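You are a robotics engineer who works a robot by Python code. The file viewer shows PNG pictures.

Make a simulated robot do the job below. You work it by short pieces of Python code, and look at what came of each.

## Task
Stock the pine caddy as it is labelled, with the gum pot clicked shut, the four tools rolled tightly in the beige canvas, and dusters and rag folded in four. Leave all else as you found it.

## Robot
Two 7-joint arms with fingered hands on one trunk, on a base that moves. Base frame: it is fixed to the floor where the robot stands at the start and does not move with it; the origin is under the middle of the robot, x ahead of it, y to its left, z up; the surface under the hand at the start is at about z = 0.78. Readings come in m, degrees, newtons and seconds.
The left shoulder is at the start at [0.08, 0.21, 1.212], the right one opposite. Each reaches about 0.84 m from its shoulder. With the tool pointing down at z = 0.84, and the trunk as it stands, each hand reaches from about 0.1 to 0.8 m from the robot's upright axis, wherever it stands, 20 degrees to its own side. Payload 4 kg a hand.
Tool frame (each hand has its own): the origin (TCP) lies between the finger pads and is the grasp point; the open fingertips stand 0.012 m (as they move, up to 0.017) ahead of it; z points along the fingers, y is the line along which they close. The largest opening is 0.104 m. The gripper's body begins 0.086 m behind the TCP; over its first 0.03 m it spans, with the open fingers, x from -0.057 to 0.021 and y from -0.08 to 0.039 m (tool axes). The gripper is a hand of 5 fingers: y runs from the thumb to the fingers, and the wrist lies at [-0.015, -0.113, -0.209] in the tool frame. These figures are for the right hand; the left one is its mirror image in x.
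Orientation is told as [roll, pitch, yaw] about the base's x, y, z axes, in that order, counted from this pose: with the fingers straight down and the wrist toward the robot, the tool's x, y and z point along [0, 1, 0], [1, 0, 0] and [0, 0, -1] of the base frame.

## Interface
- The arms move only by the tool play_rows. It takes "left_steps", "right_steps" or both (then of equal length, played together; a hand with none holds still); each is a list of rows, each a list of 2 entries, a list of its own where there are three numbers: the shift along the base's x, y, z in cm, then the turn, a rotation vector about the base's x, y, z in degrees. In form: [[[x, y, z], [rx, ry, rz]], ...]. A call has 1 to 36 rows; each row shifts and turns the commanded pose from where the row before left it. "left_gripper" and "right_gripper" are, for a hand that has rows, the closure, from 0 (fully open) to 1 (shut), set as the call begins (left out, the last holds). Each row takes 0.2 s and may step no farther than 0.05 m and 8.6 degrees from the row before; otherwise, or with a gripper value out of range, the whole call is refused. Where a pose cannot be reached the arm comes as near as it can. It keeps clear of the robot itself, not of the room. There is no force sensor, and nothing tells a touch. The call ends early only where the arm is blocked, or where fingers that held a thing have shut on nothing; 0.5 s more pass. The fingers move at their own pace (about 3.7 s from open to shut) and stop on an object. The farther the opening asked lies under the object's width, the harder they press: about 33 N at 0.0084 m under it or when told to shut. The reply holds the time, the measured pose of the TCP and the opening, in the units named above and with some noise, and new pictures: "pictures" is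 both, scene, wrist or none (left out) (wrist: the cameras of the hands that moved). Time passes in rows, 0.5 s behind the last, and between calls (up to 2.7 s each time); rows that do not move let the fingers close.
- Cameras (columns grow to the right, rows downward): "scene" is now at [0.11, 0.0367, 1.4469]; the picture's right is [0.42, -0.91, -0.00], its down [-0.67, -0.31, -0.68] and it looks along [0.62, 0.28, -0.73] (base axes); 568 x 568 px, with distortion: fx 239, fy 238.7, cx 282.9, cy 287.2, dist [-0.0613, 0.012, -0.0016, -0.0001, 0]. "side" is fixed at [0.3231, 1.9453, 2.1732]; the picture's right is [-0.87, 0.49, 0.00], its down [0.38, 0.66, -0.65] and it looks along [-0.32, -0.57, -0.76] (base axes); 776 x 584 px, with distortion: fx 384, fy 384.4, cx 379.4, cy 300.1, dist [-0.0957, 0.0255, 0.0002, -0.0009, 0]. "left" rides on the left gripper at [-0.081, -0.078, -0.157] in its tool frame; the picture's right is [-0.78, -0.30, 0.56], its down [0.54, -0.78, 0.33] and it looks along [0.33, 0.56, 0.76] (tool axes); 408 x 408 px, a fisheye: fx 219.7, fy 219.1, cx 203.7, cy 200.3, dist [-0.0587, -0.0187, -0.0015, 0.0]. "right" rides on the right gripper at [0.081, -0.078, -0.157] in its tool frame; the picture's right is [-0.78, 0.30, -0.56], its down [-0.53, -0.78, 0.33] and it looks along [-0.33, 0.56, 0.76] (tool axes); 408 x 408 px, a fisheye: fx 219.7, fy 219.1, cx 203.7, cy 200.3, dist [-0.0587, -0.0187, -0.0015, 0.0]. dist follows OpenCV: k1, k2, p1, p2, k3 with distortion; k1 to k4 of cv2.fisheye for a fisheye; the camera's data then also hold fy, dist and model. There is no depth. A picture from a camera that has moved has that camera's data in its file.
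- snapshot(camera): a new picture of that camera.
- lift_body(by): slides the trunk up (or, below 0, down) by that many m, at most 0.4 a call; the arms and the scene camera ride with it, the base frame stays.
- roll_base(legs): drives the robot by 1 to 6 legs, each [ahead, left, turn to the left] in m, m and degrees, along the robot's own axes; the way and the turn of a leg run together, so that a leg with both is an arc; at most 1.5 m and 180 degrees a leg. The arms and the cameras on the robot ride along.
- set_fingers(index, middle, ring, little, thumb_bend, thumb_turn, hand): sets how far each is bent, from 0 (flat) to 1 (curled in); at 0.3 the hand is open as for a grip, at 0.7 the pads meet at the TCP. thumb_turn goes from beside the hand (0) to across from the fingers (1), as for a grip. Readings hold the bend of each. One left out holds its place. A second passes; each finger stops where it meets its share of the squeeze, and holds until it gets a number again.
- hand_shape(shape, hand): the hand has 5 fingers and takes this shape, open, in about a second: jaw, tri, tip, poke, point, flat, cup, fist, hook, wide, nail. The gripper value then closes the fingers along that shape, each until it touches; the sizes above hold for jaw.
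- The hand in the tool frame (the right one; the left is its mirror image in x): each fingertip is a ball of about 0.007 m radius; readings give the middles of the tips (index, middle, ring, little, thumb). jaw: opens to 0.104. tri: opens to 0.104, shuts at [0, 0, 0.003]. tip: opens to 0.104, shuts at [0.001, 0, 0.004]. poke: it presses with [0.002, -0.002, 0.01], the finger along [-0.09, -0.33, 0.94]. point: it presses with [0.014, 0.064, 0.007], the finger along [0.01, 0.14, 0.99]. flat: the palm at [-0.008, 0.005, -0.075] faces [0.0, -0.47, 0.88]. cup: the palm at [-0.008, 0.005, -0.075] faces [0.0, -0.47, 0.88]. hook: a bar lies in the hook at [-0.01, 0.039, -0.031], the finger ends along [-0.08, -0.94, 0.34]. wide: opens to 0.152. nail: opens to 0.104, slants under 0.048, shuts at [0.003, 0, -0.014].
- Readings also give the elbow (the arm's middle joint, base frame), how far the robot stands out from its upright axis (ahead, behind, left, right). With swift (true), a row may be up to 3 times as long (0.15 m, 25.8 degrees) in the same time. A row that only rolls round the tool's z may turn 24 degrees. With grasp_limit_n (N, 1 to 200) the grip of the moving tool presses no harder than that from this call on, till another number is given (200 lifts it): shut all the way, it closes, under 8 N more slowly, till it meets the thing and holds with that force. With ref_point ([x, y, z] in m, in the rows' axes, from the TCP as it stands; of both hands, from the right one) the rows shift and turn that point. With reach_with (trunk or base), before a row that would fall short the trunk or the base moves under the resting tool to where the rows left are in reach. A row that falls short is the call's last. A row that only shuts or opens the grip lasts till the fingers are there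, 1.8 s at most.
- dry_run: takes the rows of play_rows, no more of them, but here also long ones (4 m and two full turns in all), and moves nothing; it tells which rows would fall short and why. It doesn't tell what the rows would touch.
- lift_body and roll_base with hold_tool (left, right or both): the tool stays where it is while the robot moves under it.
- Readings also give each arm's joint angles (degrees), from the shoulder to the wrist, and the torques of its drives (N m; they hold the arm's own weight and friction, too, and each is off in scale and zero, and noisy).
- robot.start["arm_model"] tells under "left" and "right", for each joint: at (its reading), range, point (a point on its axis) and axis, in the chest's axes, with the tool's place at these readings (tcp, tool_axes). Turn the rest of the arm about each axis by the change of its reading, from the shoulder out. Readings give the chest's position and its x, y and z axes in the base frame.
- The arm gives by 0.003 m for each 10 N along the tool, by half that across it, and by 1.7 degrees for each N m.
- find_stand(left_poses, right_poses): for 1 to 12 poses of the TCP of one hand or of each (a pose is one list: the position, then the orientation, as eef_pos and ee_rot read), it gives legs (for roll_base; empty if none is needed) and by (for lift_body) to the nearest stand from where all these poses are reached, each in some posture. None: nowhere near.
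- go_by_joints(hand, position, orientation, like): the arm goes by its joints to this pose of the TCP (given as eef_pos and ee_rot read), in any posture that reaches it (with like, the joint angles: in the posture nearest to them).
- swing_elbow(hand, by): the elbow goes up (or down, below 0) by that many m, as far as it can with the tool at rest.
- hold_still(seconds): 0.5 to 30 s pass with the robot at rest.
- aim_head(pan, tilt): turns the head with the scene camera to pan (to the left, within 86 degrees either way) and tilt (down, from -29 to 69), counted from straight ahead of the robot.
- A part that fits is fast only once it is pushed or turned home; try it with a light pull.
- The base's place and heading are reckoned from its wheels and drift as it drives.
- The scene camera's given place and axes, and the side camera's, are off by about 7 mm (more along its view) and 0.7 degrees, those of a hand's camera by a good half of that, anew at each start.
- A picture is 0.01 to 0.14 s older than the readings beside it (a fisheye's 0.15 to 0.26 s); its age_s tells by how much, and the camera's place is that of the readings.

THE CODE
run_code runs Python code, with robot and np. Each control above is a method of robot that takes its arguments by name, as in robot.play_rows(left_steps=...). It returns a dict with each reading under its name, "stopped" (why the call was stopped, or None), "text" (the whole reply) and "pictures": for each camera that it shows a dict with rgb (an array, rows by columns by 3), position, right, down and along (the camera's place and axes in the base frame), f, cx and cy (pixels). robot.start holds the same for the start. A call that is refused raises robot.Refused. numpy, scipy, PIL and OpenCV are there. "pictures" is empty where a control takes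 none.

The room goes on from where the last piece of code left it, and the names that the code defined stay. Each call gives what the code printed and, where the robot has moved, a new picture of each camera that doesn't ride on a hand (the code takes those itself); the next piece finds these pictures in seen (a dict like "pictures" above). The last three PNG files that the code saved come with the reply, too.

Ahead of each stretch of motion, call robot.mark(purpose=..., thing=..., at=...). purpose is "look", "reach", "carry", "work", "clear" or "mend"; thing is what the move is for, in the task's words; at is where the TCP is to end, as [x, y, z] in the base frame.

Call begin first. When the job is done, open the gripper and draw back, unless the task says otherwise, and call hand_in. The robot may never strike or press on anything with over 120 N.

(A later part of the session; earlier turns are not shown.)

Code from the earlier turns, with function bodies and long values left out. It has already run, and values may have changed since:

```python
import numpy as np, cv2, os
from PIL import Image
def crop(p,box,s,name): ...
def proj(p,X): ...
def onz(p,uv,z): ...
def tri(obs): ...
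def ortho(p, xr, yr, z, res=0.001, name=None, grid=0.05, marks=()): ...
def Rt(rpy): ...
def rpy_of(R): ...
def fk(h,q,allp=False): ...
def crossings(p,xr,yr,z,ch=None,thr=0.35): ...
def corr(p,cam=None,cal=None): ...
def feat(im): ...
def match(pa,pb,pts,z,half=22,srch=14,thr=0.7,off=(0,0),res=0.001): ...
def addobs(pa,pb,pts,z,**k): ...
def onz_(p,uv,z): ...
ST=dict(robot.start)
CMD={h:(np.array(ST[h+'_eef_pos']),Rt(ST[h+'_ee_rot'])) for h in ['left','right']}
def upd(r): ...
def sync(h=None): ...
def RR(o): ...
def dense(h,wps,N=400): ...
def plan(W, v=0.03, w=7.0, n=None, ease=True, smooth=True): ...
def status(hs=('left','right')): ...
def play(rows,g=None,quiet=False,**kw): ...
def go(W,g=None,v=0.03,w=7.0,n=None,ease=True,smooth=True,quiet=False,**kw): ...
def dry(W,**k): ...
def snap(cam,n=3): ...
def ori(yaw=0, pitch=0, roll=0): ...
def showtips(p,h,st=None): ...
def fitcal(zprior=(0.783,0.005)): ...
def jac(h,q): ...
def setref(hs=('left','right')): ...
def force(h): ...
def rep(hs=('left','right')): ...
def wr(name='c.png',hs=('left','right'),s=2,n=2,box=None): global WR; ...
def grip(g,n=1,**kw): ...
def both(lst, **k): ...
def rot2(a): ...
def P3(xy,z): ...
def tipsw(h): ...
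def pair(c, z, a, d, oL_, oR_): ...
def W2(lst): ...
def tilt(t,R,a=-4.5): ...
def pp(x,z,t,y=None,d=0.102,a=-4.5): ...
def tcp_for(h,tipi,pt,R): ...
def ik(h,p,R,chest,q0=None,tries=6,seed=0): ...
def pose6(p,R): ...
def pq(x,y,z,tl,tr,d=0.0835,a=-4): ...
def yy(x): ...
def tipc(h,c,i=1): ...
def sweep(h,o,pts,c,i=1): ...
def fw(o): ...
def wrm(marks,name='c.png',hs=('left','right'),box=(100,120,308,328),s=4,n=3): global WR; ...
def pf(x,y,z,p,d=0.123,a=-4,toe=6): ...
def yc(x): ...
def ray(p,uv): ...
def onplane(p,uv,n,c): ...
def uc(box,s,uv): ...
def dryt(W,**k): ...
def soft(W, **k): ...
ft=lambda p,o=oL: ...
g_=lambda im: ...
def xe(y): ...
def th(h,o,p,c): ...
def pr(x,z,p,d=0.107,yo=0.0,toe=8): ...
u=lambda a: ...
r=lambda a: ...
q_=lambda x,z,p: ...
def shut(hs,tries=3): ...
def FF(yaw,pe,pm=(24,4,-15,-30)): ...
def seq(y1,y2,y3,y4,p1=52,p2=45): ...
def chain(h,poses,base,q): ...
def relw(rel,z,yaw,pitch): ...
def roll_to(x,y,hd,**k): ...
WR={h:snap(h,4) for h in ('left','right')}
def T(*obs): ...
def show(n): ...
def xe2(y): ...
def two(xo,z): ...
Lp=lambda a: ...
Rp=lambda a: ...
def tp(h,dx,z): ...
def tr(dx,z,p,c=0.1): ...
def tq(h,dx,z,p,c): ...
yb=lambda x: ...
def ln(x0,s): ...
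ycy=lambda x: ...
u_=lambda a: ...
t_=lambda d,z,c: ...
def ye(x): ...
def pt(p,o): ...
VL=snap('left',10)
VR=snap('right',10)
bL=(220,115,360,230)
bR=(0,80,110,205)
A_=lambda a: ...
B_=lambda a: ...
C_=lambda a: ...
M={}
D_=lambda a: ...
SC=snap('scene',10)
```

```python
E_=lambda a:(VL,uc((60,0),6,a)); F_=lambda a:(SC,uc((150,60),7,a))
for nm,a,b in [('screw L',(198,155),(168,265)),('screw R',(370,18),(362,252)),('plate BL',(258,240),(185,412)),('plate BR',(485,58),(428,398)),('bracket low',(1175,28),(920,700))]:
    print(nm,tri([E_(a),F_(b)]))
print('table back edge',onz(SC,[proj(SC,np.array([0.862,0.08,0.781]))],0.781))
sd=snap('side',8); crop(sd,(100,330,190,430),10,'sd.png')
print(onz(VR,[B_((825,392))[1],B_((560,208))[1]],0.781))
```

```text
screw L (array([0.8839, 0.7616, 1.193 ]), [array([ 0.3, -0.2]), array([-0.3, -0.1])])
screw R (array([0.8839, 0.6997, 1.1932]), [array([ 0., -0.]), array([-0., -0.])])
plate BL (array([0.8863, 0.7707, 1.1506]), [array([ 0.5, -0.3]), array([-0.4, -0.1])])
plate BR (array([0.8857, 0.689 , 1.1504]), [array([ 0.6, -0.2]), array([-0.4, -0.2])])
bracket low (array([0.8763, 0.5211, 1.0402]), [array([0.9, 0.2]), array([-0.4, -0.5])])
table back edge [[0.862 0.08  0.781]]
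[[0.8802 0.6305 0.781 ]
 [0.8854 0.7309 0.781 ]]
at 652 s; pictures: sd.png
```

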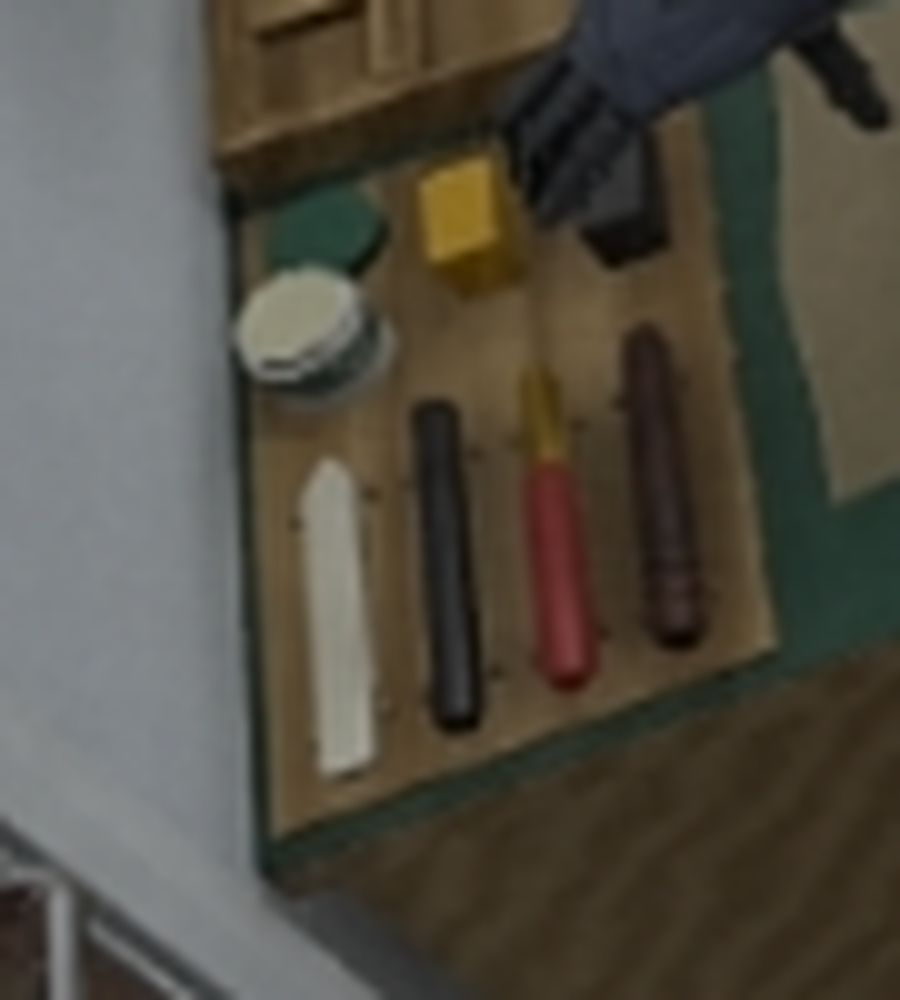

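```python
crop(VR,(185,140,305,235),8,'r.png'); crop(VL,(110,140,215,225),8,'l.png')
print(ST['right_fingertips'],ST['left_fingertips'])
def tool_pt(p,uv,h,xp):
    P,R=np.array(ST[h+'_eef_pos']),CMD[h][1]
    o=R.T@(np.asarray(p['position'])-P); d=R.T@ray(p,uv)[0]
    return np.round(o+d*((xp-o[0])/d[0]),4)
```

```text
[[0.0058, 0.0349, 0.0041], [-0.0105, 0.0349, 0.0028], [-0.0284, 0.0362, 0.0003], [-0.0431, 0.0377, -0.0121], [0.0003, -0.0372, 0.0028]] [[-0.0062, 0.0585, 0.0028], [0.011, 0.0589, 0.0043], [0.0276, 0.0591, 0.0016], [0.0431, 0.0556, -0.0185], [0.0001, -0.0599, 0.0018]]
at 652 s; pictures: r.png, l.png
```

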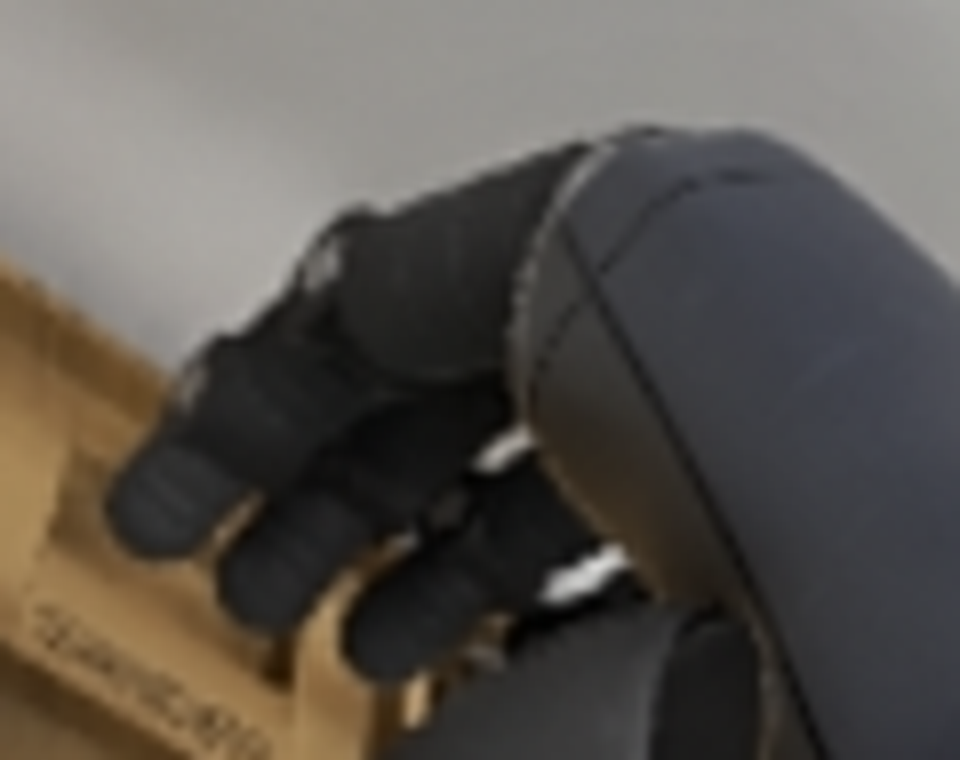

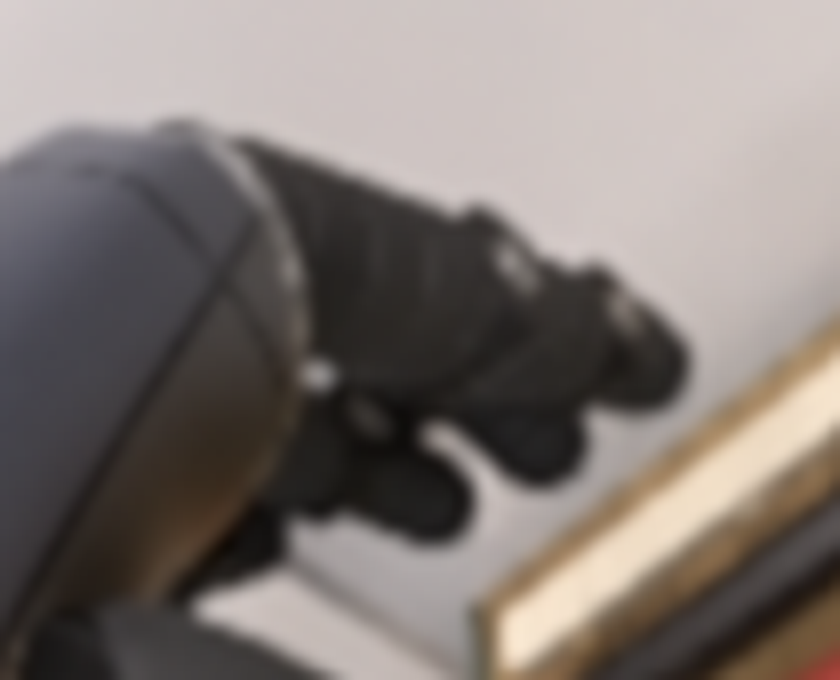

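```python
r_=lambda a:uc((185,140),8,a); l_=lambda a:uc((110,140),8,a)
print('right tip',tool_pt(VR,r_((158,508)),'right',0.0058))
for xp in (0.014,0.016,0.018,0.020):
    print(xp,'R DIP',tool_pt(VR,r_((192,388)),'right',xp),'PIP',tool_pt(VR,r_((320,265)),'right',xp+0.001),'| L DIP',tool_pt(VL,l_((625,312)),'left',-xp),'PIP',tool_pt(VL,l_((515,268)),'left',-xp-0.001))
print('left tip',tool_pt(VL,l_((640,365)),'left',-0.0062))
```

```text
right tip [0.0058 0.0381 0.0081]
0.014 R DIP [ 0.014   0.0445 -0.0071] PIP [ 0.015   0.0507 -0.03  ] | L DIP [-0.014   0.0519 -0.0143] PIP [-0.015   0.0445 -0.037 ]
0.016 R DIP [ 0.016   0.0408 -0.0116] PIP [ 0.017   0.0468 -0.0339] | L DIP [-0.016   0.048  -0.0184] PIP [-0.017   0.0407 -0.0405]
0.018 R DIP [ 0.018   0.0371 -0.0161] PIP [ 0.019   0.0429 -0.0378] | L DIP [-0.018   0.044  -0.0225] PIP [-0.019  0.037 -0.044]
0.02 R DIP [ 0.02    0.0334 -0.0206] PIP [ 0.021   0.0389 -0.0417] | L DIP [-0.02    0.0401 -0.0267] PIP [-0.021   0.0332 -0.0475]
left tip [-0.0062  0.0576  0.0009]
at 652 s; pictures: none, as the robot has not moved
```

```python
sd=snap('side',16); b_=(125,250,175,300)
im=cv2.resize(sd['rgb'][b_[1]:b_[3],b_[0]:b_[2]],None,fx=20,fy=20,interpolation=cv2.INTER_CUBIC); im=np.ascontiguousarray(g_(im))
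P,R=np.array(ST['right_eef_pos']),CMD['right'][1]
for yy,col in ((0.04,(255,0,0)),(0.05,(255,255,0)),(0.06,(0,255,0)),(0.07,(0,255,255))):
    pts=[(proj(sd,P+R@np.array([-0.011,yy,z]))-np.array(b_[:2])+0.5)*20 for z in np.linspace(-0.1,0.01,12)]
    for q in pts: cv2.circle(im,(int(q[0]),int(q[1])),3,col,-1)
for t in tipsw('right'):
    q=(proj(sd,t)-np.array(b_[:2])+0.5)*20; cv2.drawMarker(im,(int(q[0]),int(q[1])),(255,0,255),cv2.MARKER_CROSS,14,1)
Image.fromarray(im).save('a.png')
```

```text
at 652 s; pictures: a.png
```

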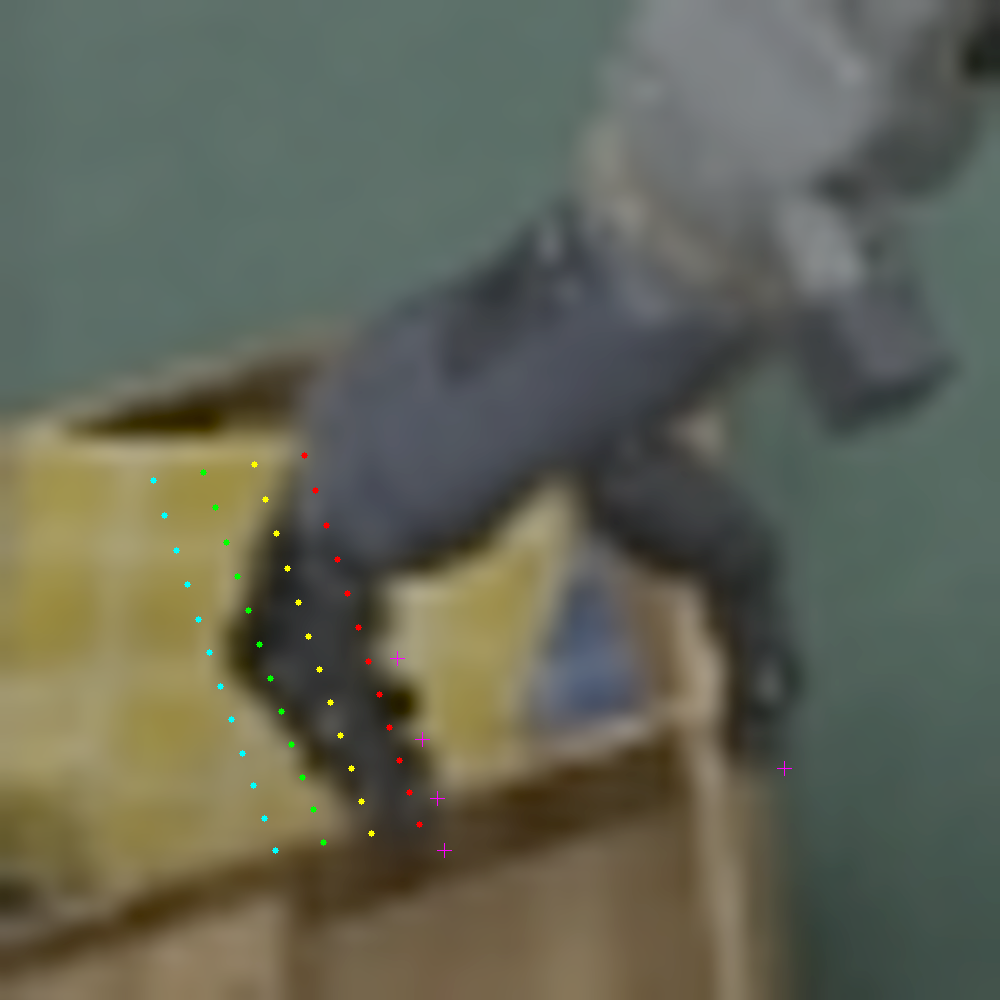

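```python
oS=ori(-1.8,6)
SA=np.array([0.7054,0.7041,0.818])
W={'left':[((0.59,0.90,0.935),ori(-8,14)),((0.56,0.975,0.94),ori(-14,16))],'right':[((0.69,0.62,0.905),ori(-2,8)),(SA+[-0.003,0,0.042],oS)]}
t=dryt({'left':W['left']+[W['left'][-1]],'right':W['right']+[(SA,oS)]}); print(t)
if t.startswith('every'):
    robot.mark(purpose='reach',thing='sander',at=list(map(float,SA)))
    upd(robot.hand_shape(shape='tri',hand='right')); print(ST['right_fingertips'])
    go(W,g={'right':0.58},v=0.028); print(ST['right_fingertips'])
    wr('c.png',s=2.2,n=4)
```

```text
every row is in reach
[[0.0078, 0.0553, 0.0038], [-0.0088, 0.0586, 0.0033], [-0.0247, -0.0075, -0.0502], [-0.0363, -0.0086, -0.0581], [0.0, -0.0589, 0.0029]]
left pos [0.5596, 0.9744, 0.9402] rot [-0.3, -15.9, -13.9] gap 0.0986 err mm [-0.4 -0.6  0.2] q [32.4, 27.9, 21.2, 117.1, 39.3, -110.4, -38.8] tq [-0.28, 8.02, -0.11, 3.69, 0.64, 0.92, 0.0]
right pos [0.7024, 0.7034, 0.8597] rot [0.1, -6.1, -2.0] gap 0.0428 err mm [ 0.  -0.7 -0.3] q [-12.6, 60.0, -57.5, 66.1, 10.3, -82.2, 61.8] tq [-0.33, 14.28, 3.28, 3.57, -0.81, 0.41, -0.03]
[[0.0075, 0.0287, 0.0038], [-0.009, 0.0288, 0.0037], [-0.0254, -0.0071, -0.0549], [-0.0364, -0.0078, -0.0622], [0.0009, -0.0297, 0.0031]]
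at 657 s; pictures: scene, side, c.png
```

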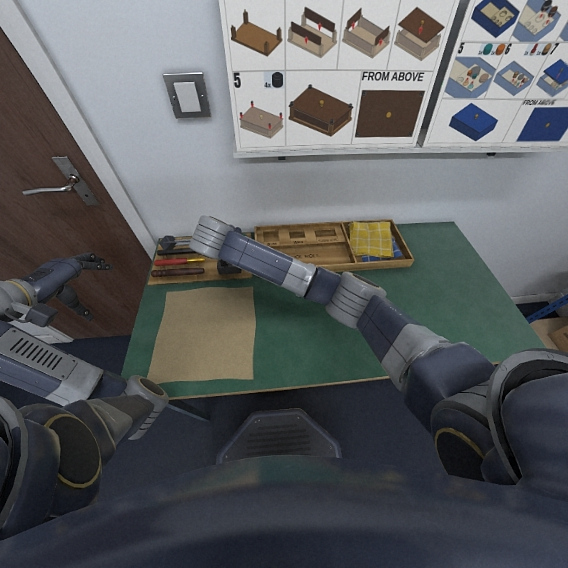

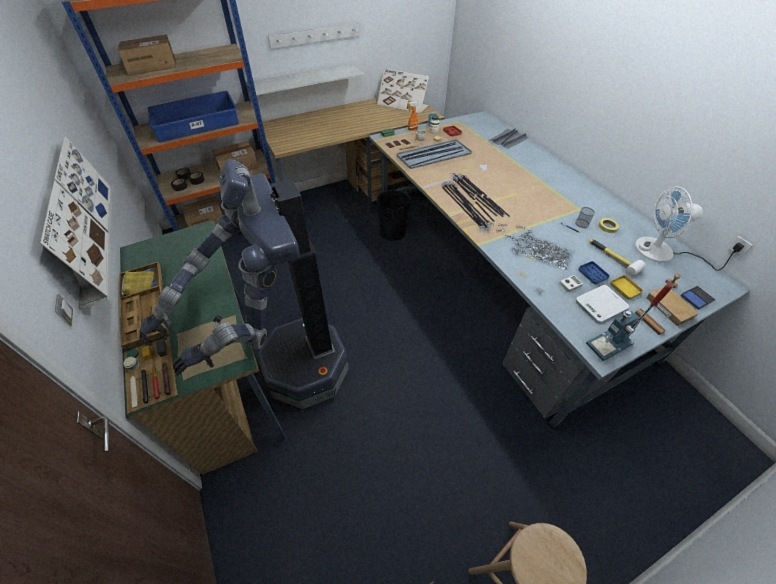

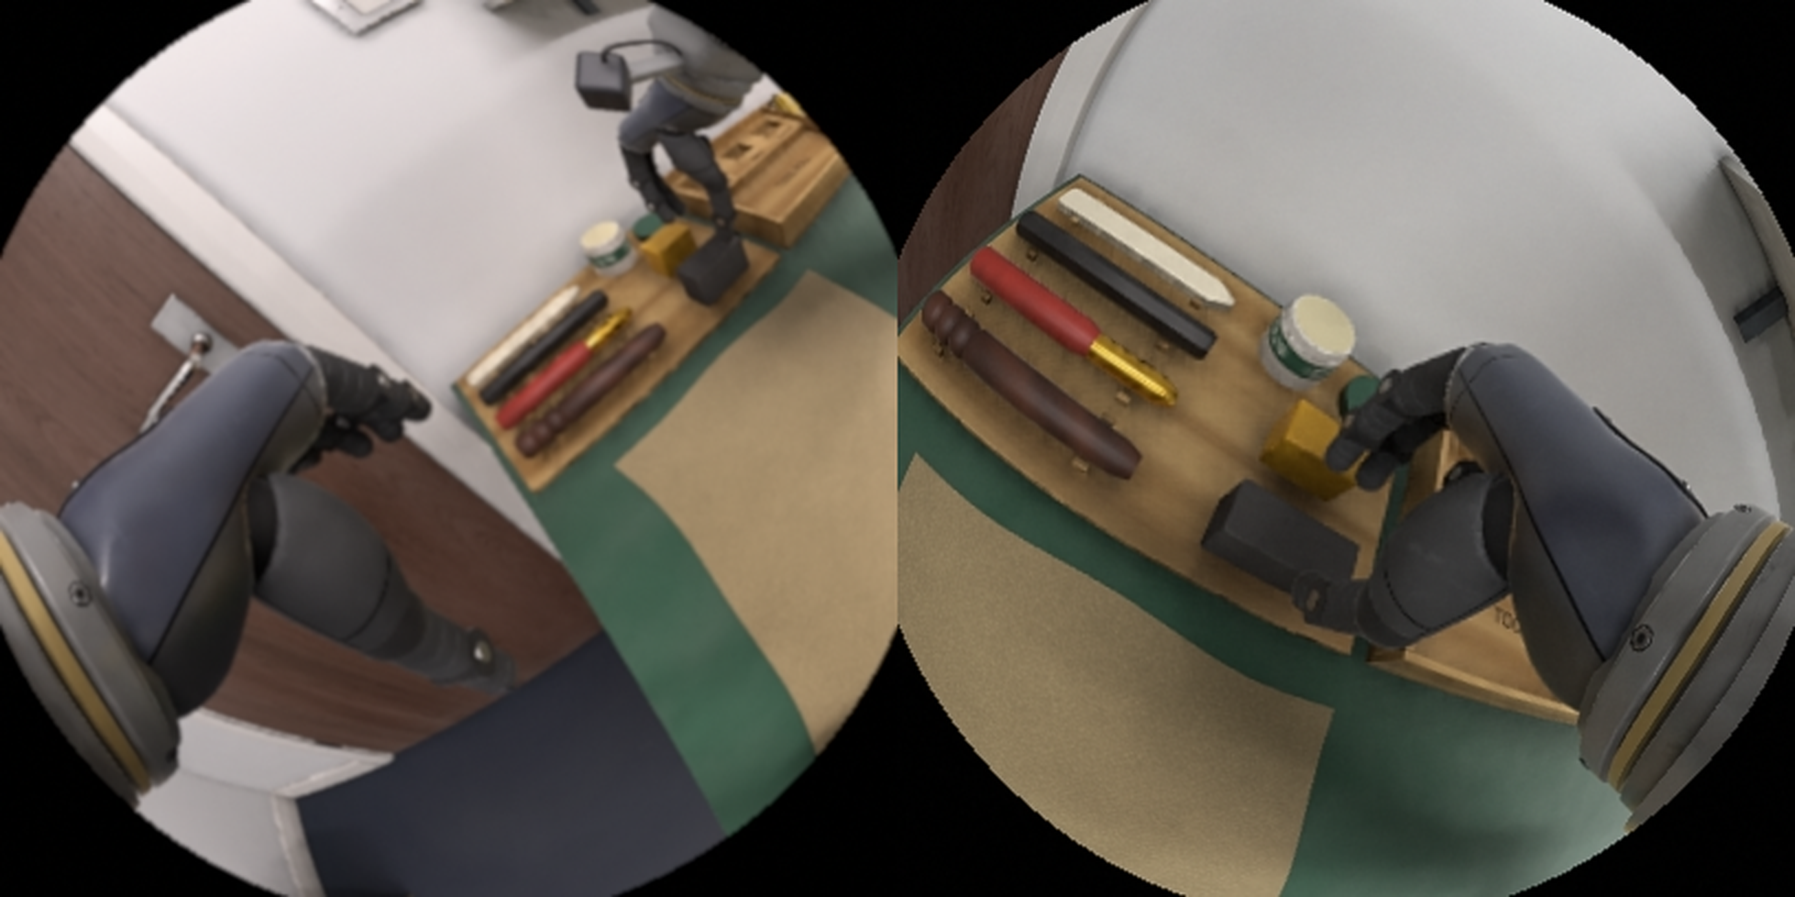

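```python
V2R=snap('right',10); V2L=snap('left',10)
def box(c,l,w_,yaw,z):
    a=np.radians(yaw); ex=np.array([np.cos(a),np.sin(a)]); ey=np.array([-np.sin(a),np.cos(a)])
    return [P3(np.array(c[:2])+sx*w_/2*ex+sy*l/2*ey,z) for sx,sy in ((1,1),(1,-1),(-1,-1),(-1,1))]
ortho(V2R,(0.67,0.80),(0.64,0.77),0.8215,0.00015,name='a.png',grid=0.01,marks=box(SA,0.0667,0.0274,-1.8,0.8215)+box((0.7666,0.7021),0.048,0.0265,-2,0.8215))
go({'right':[(SA+[0,0.0005,0],oS)]},v=0.014,quiet=True)
grip({'right':1.0},grasp_limit_n=12); rep(('right',)); print(ST['right_fingertips'])
wr('c.png',('right',),4,4,box=(100,160,300,330))
```

```text
r cmd z 0.8180 err [ 0.1 -1.4 -0.4] F [  3.1   2.4 -17.2] gap 0.0241 tipz [  4.    4.1 -60.6 -65.7   3.5] tipy [ 17.4  17.4  -7.5  -7.1 -22. ]
[[0.0095, 0.0174, 0.004], [-0.0086, 0.0174, 0.0041], [-0.0251, -0.0075, -0.0606], [-0.0367, -0.0071, -0.0657], [-0.0004, -0.022, 0.0035]]
at 659 s; pictures: scene, side, a.png, c.png
```

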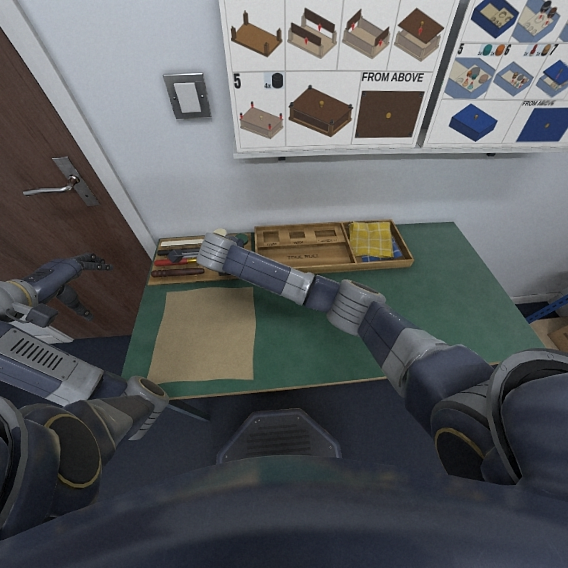

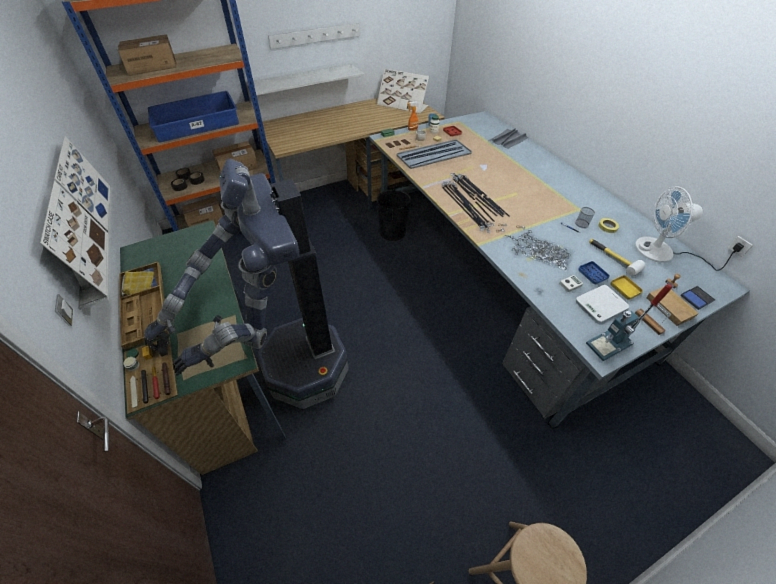

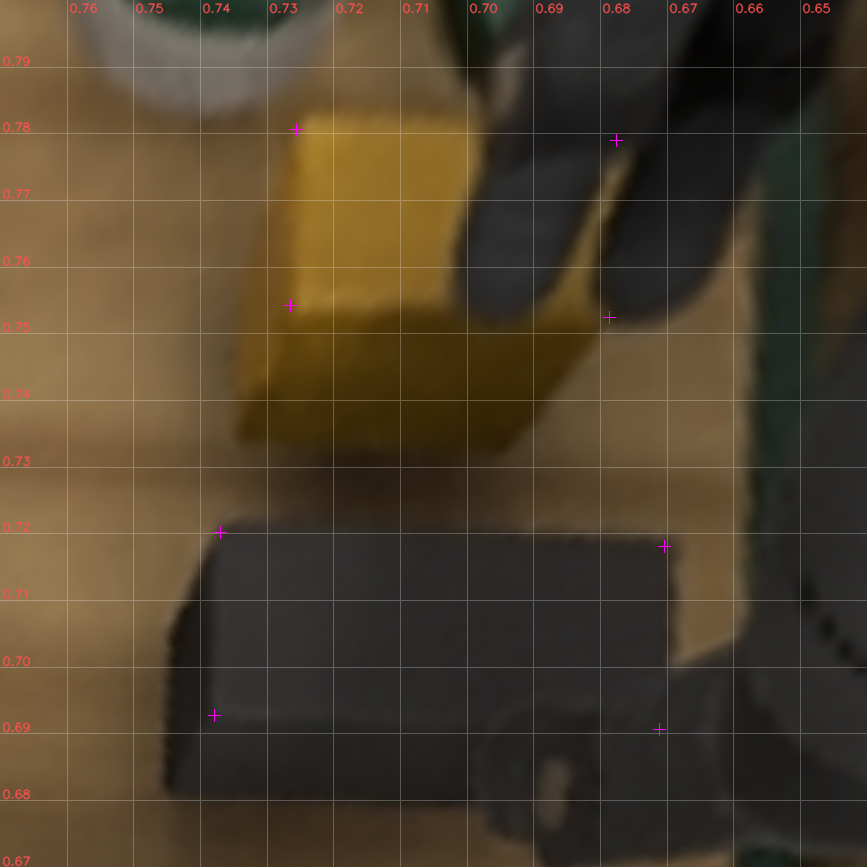

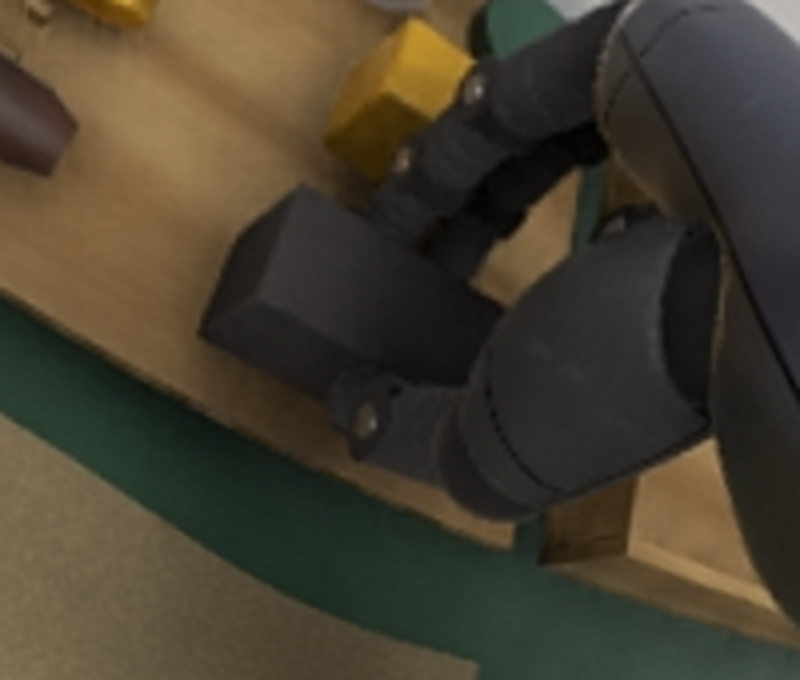

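```python
oS2=ori(-2.1,6); PS=np.array([0.8215,0.375,0.818])
W={'right':[(SA+[0,0,0.035],oS),((0.73,0.60,0.875),oS),((0.80,0.41,0.868),oS2),(PS+[0,0,0.022],oS2)]}
t=dryt({'right':W['right']+[(PS,oS2)]}); print(t)
if t.startswith('every'):
    robot.mark(purpose='carry',thing='sander',at=list(map(float,PS)))
    go(W,v=0.03); print(ST['right_fingertips'])
    wr('c.png',('right',),6,6,box=(120,170,270,300))
```

```text
every row is in reach
right pos [0.8221, 0.3746, 0.8396] rot [0.1, -6.1, -2.0] gap 0.0241 err mm [ 0.6 -0.4 -0.4] q [23.5, 59.1, -50.9, 56.4, 29.6, -58.1, 18.9] tq [-0.14, 16.04, 3.42, 4.48, -0.27, 0.89, -0.02]
[[0.0095, 0.0174, 0.004], [-0.0086, 0.0174, 0.0041], [-0.025, -0.0051, -0.0644], [-0.037, -0.0055, -0.0716], [-0.0004, -0.022, 0.0035]]
at 664 s; pictures: scene, side, c.png
```

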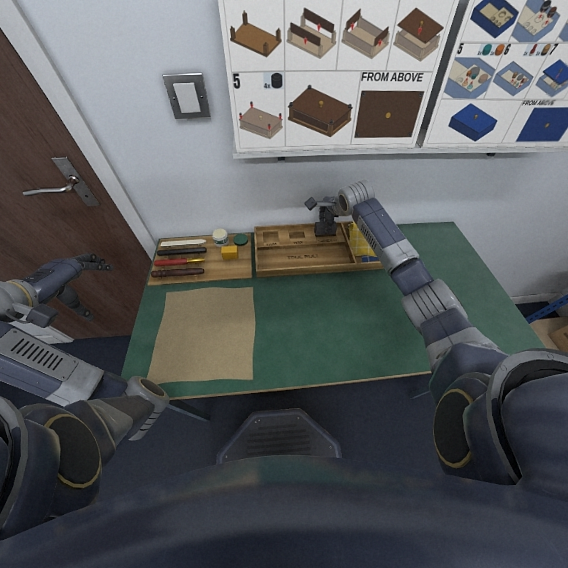

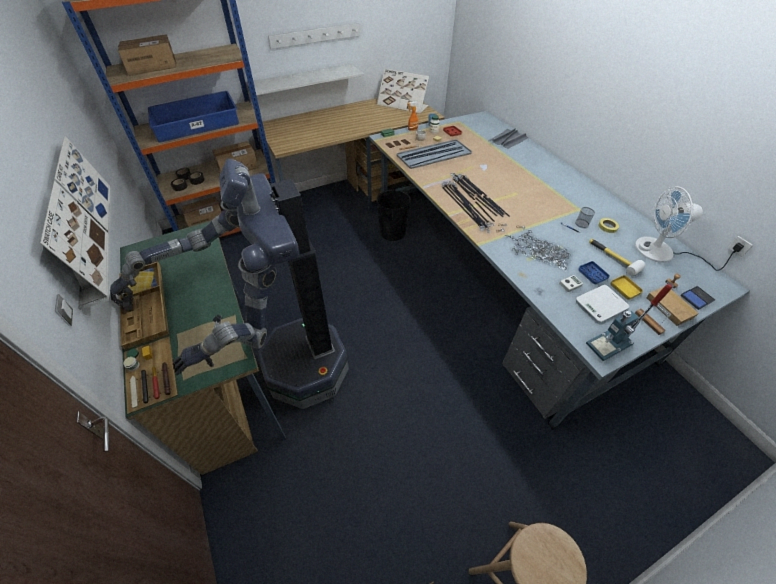

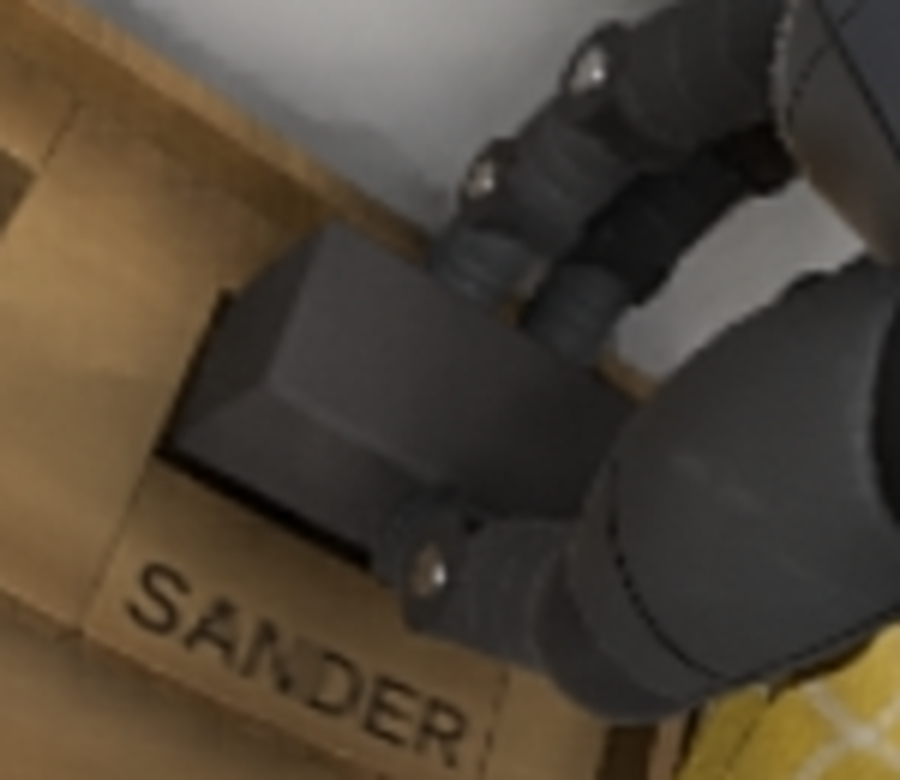

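```python
w=WR['right']; G_=lambda a:(w,uc((120,170),6,a))
print('pocket NL',tri([G_((152,455)),D_((738,250)),C_((695,588))]))
print('pocket FL',tri([G_((220,288)),D_((655,207)),C_((715,512))]))
print('label R seam',onz(w,[G_((507,672))[1],G_((483,778))[1]],0.804),'L seam',onz(w,[G_((82,632))[1]],0.804))
print('pocket',onz(w,[G_(a)[1] for a in [(152,455),(220,288),(368,570)]],0.804))
dz=ST['right_eef_pos'][2]-0.8176
print('bottom',onz(w,[G_(a)[1] for a in [(170,450),(368,555),(232,296)]],0.790+dz),'top',onz(w,[G_(a)[1] for a in [(270,382),(333,222),(640,403)]],0.8215+dz))
```

```text
pocket NL (array([0.8049, 0.4108, 0.8041]), [array([-0.2,  0.6]), array([-0.1,  0.1]), array([ 0.3, -0.2])])
pocket FL (array([0.8344, 0.4113, 0.8074]), [array([-0.7,  1.4]), array([-0.4,  0.1]), array([ 0.7, -0.2])])
label R seam [[0.7974 0.3388 0.804 ]
 [0.7773 0.3387 0.804 ]] L seam [[0.7743 0.4115 0.804 ]]
pocket [[0.8055 0.4107 0.804 ]
 [0.8381 0.4103 0.804 ]
 [0.8043 0.3697 0.804 ]]
bottom [[0.8044 0.4105 0.812 ]
 [0.8035 0.3743 0.812 ]
 [0.8332 0.41   0.812 ]] top [[0.8062 0.4098 0.8435]
 [0.8335 0.409  0.8435]
 [0.8334 0.3511 0.8435]]
at 664 s; pictures: none, as the robot has not moved
```

```python
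PS2=PS+[0.002,-0.0018,0]
setref()
go({'right':[(PS2+[0,0,0.017],oS2),(PS2+[0,0,0.001],oS2)]},n=5,quiet=True); rep(('right',))
wr('b.png',('right',),6,2,box=(120,170,270,300))
if abs(ST['right_eef_pos'][2]-CMD['right'][0][2])<0.0015:
    robot.mark(purpose='clear',thing='sander',at=list(map(float,PS2+[-0.005,0,0.045])))
    try: grip({'right':0.64})
    except RuntimeError: pass
    go({'right':[(PS2+[-0.002,0,0.03],oS2),(PS2+[-0.02,0.02,0.052],oS2)]},v=0.02,quiet=True)
    wr('c.png',('right',),5,4,box=(60,130,260,310))
```

```text
r cmd z 0.8190 err [ 0.9 -0.9 -0.1] F [-1.5 -0.8  1.8] gap 0.0241 tipz [  4.    4.1 -64.8 -71.6   3.5] tipy [ 17.4  17.4  -3.9  -5.5 -22. ]
at 668 s; pictures: scene, side, b.png, c.png
```

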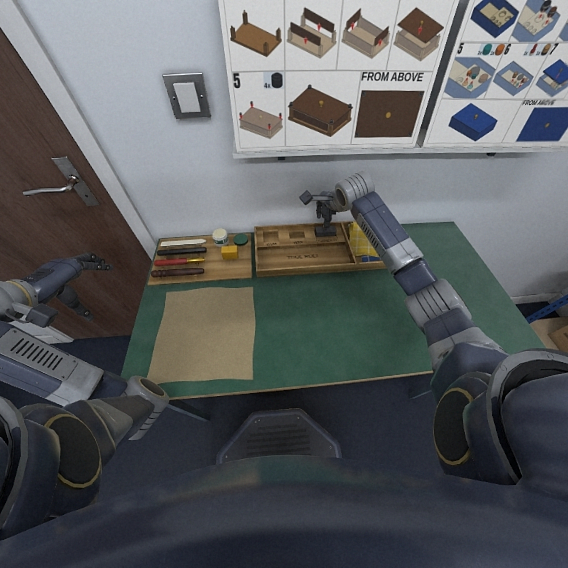

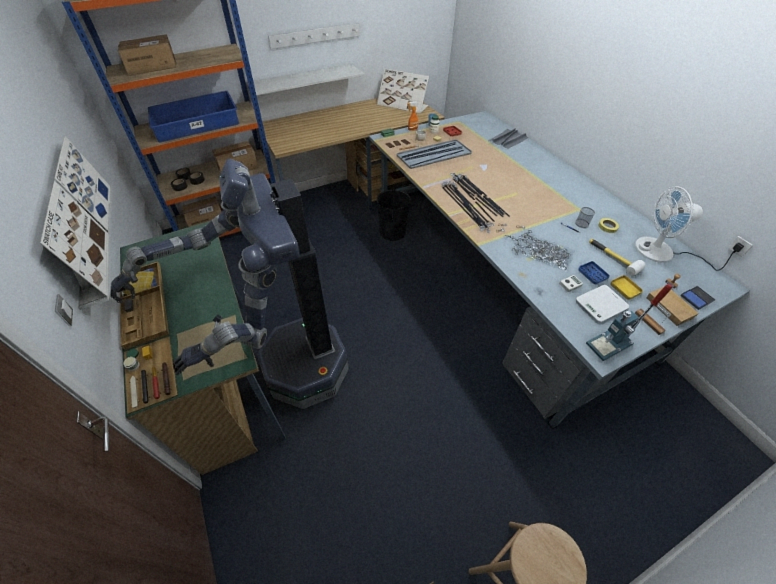

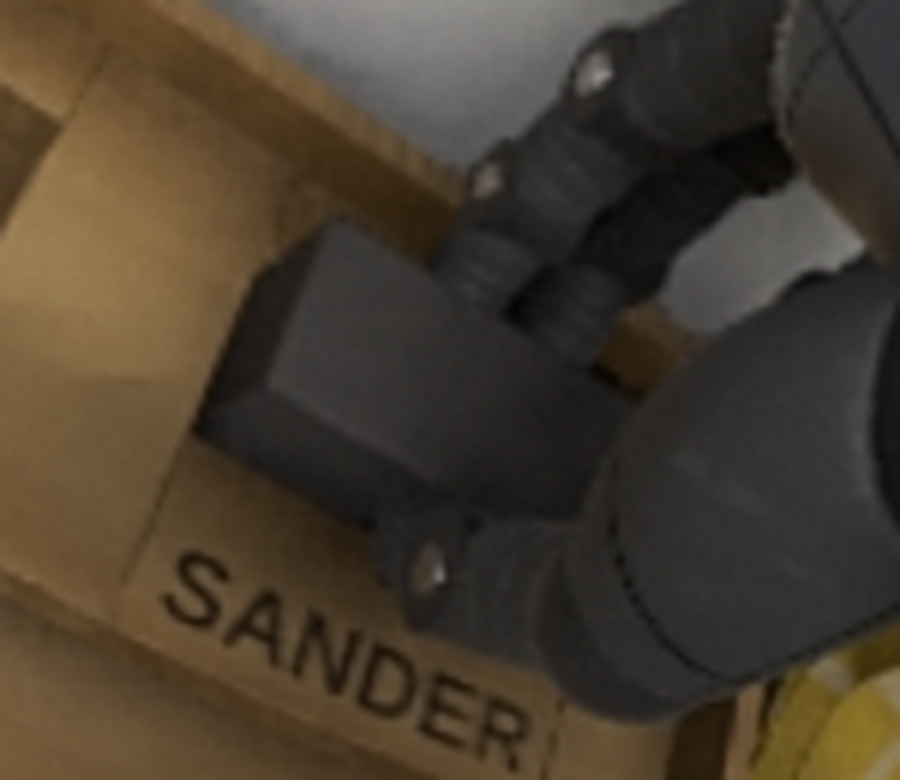

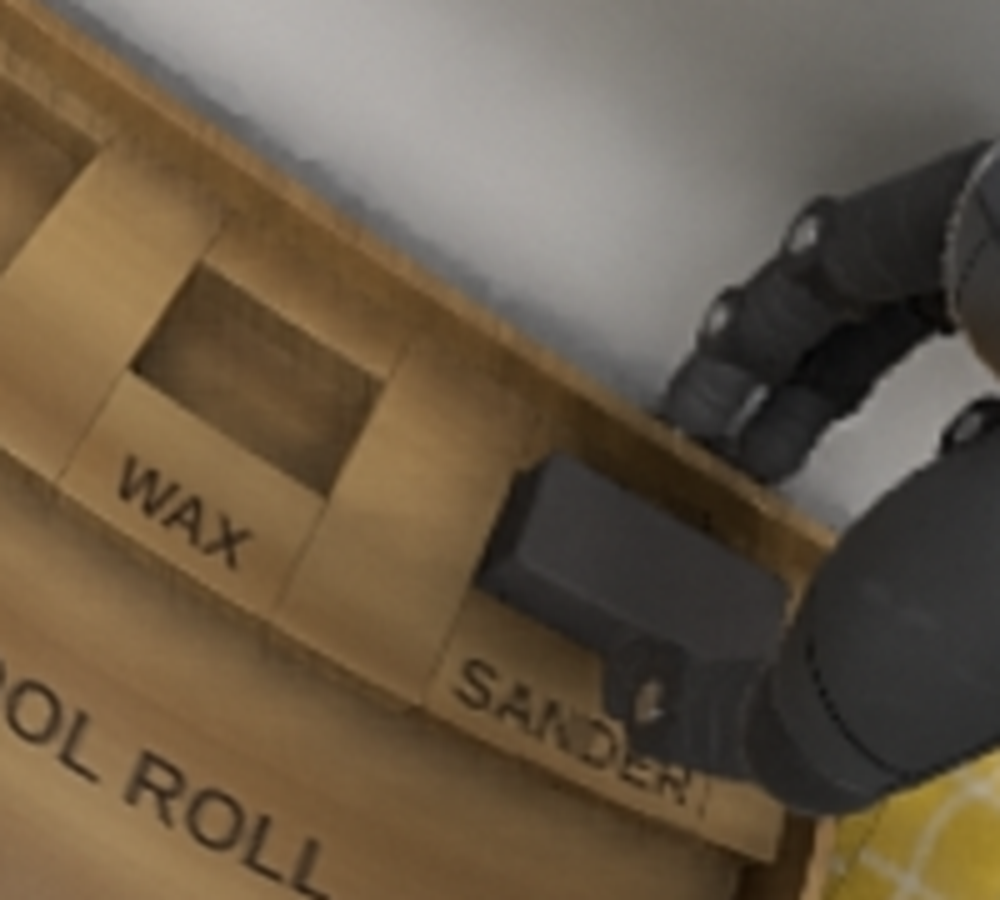

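```python
w=WR['right']; H_=lambda a:uc((60,130),5,a)
PW4=onz(w,[H_(a) for a in [(203,260),(387,381),(327,498),(130,370)]],0.804); print(PW4,PW4.mean(0))
print('gum FR',onz(w,[H_((98,148))],0.804),'sander top',onz(w,[H_(a) for a in [(555,452),(515,560)]],0.820))
WA=np.array([0.7685,0.7025,0.818]); oW=ori(-2,6)
W={'right':[((0.785,0.55,0.875),oW),(WA+[-0.002,-0.01,0.045],oW),(WA,oW)]}
t=dryt(W); print(t)
if t.startswith('every'):
    robot.mark(purpose='reach',thing='wax',at=list(map(float,WA)))
    go(W,g={'right':0.6},v=0.028,quiet=True)
    wr('b.png',('right',),4,2,box=(100,160,300,330))
    grip({'right':1.0},grasp_limit_n=10); print(ST['right_fingertips'],ST['right_finger_gap'],ST['right_eef_pos']); z0=ST['right_eef_pos'][2]
    PW=np.array([PW4.mean(0)[0]+0.002,PW4.mean(0)[1],0.818])
    W={'right':[(WA+[0,0,0.04],oW),((0.785,0.60,0.868),oW),(PW+[-0.004,0.012,0.04],oS2),(PW+[0,0,0.022],oS2)]}
    robot.mark(purpose='carry',thing='wax',at=list(map(float,PW)))
    go(W,v=0.028); print(ST['right_fingertips'])
    wr('c.png',('right',),6,6,box=(120,170,270,300))
```

```text
[[0.8401 0.4981 0.804 ]
 [0.8384 0.4466 0.804 ]
 [0.8054 0.4479 0.804 ]
 [0.8073 0.4992 0.804 ]] [0.8228  0.47295 0.804  ]
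gum FR [[0.8499 0.5358 0.804 ]] sander top [[0.8349 0.4079 0.82  ]
 [0.8066 0.4084 0.82  ]]
every row is in reach
[[0.0094, 0.0191, 0.0044], [-0.0079, 0.0207, 0.0041], [-0.0256, -0.0084, -0.0609], [-0.0366, -0.0074, -0.0666], [-0.0002, -0.0208, 0.0021]] 0.0248 [0.7689, 0.7014, 0.8181]
right pos [0.8249, 0.4719, 0.8402] rot [0.1, -6.1, -2.0] gap 0.0248 err mm [ 0.1 -1.   0.2] q [12.8, 61.0, -54.0, 55.1, 24.0, -60.3, 32.3] tq [-0.34, 16.01, 3.4, 4.45, -0.54, 0.91, 0.01]
[[0.0094, 0.0191, 0.0044], [-0.0079, 0.0207, 0.0041], [-0.0254, -0.0056, -0.0647], [-0.0366, -0.007, -0.0713], [-0.0002, -0.0208, 0.0021]]
at 677 s; pictures: scene, side, b.png, c.png
```

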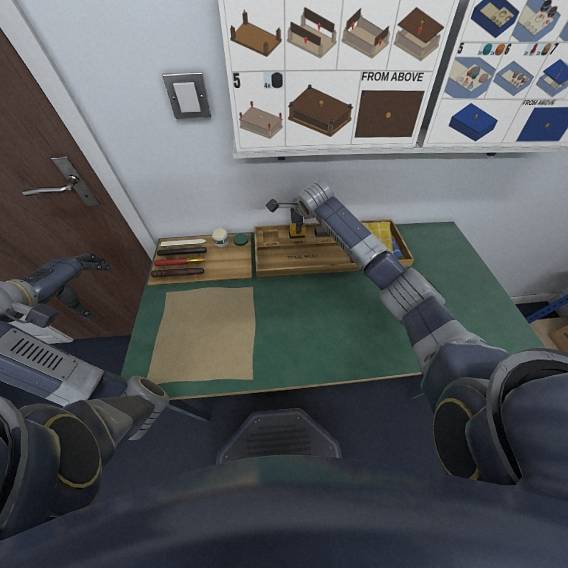

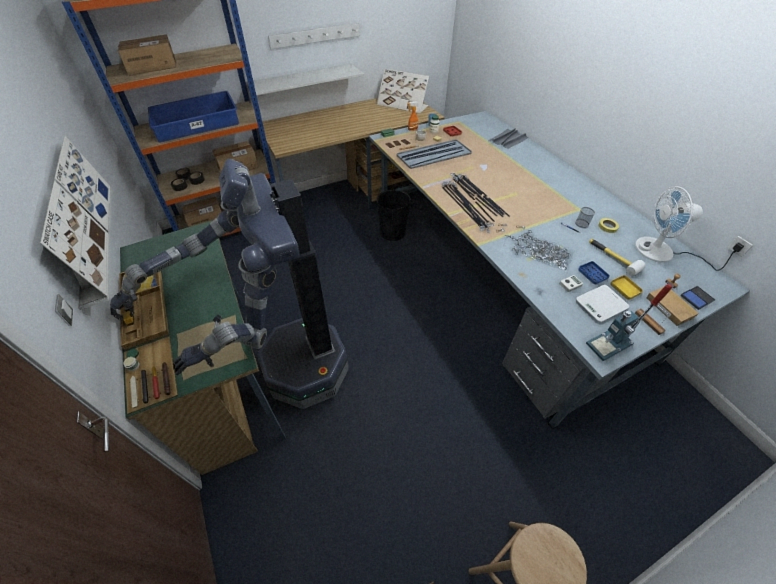

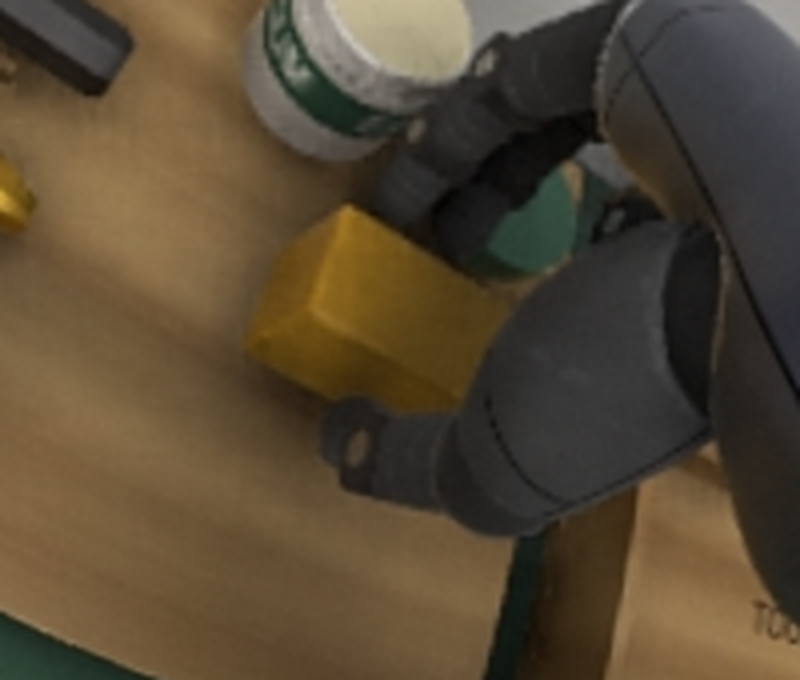

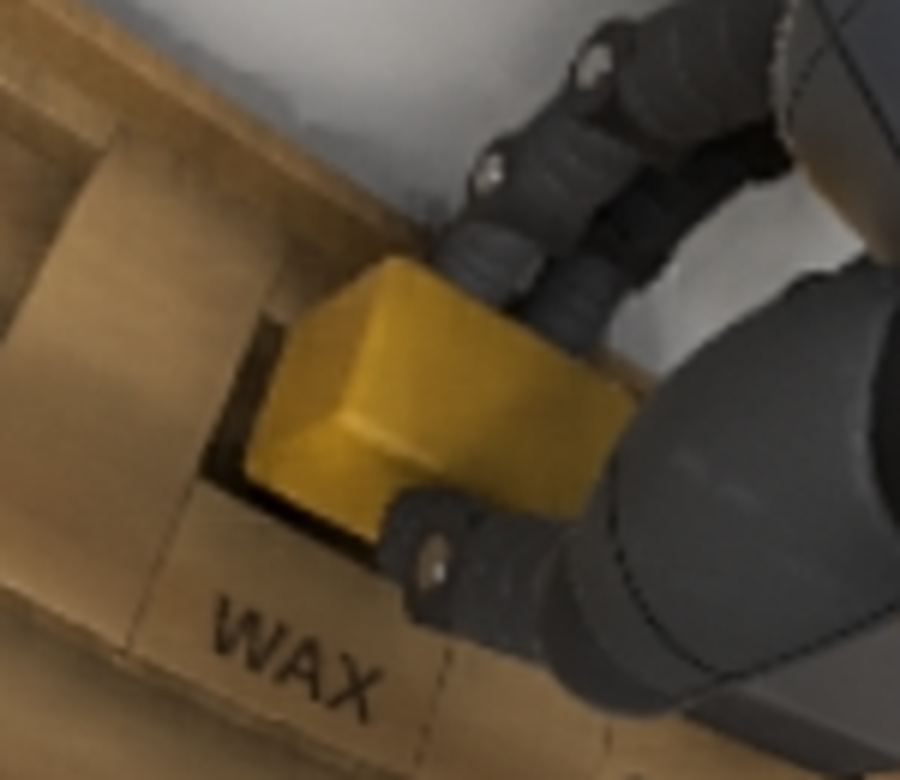

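```python
w=WR['right']; g6=lambda a:uc((120,170),6,a)
pk=onz(w,[g6(a) for a in [(197,472),(258,315),(375,572),(450,648),(125,650)]],0.804); print(pk)
dz=ST['right_eef_pos'][2]-z0
bt=onz(w,[g6(a) for a in [(243,472),(378,545),(287,325)]],0.790+dz); tp_=onz(w,[g6(a) for a in [(343,417),(392,255),(637,405)]],0.8215+dz); print(bt,tp_)
```

```text
[[0.8096 0.5001 0.804 ]
 [0.8405 0.4996 0.804 ]
 [0.8076 0.4655 0.804 ]
 [0.8005 0.4481 0.804 ]
 [0.7776 0.5016 0.804 ]]
[[0.8098 0.4956 0.8121]
 [0.8089 0.4702 0.8121]
 [0.8368 0.4968 0.8121]] [[0.8099 0.4957 0.8436]
 [0.837  0.4961 0.8436]
 [0.836  0.4486 0.8436]]
at 677 s; pictures: none, as the robot has not moved
```

```python
PW2=PW+[0.0014,0.0018,0]
go({'right':[(PW2+[0,0,0.017],oS2),(PW2+[0,0,0.001],oS2)]},n=5,quiet=True); rep(('right',))
if abs(ST['right_eef_pos'][2]-CMD['right'][0][2])<0.0015:
    robot.mark(purpose='clear',thing='wax',at=[0.72,0.46,0.885])
    try: grip({'right':0.64})
    except RuntimeError: pass
    go({'right':[(PW2+[-0.002,0,0.03],oS2),((0.775,0.47,0.875),oS2),((0.72,0.46,0.885),ori(-2,10))]},v=0.025,quiet=True)
    V3R=snap('right',10); crop(V3R,(0,60,280,300),4,'c.png')
```

```text
r cmd z 0.8190 err [ 0.3 -2.1  3.6] F [-1.3 -3.1  7.5] gap 0.0274 tipz [  4.4   3.5 -65.7 -71.3   2. ] tipy [ 19.1  20.7  -3.5  -7.  -19.9]
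at 678 s; pictures: scene, side
```

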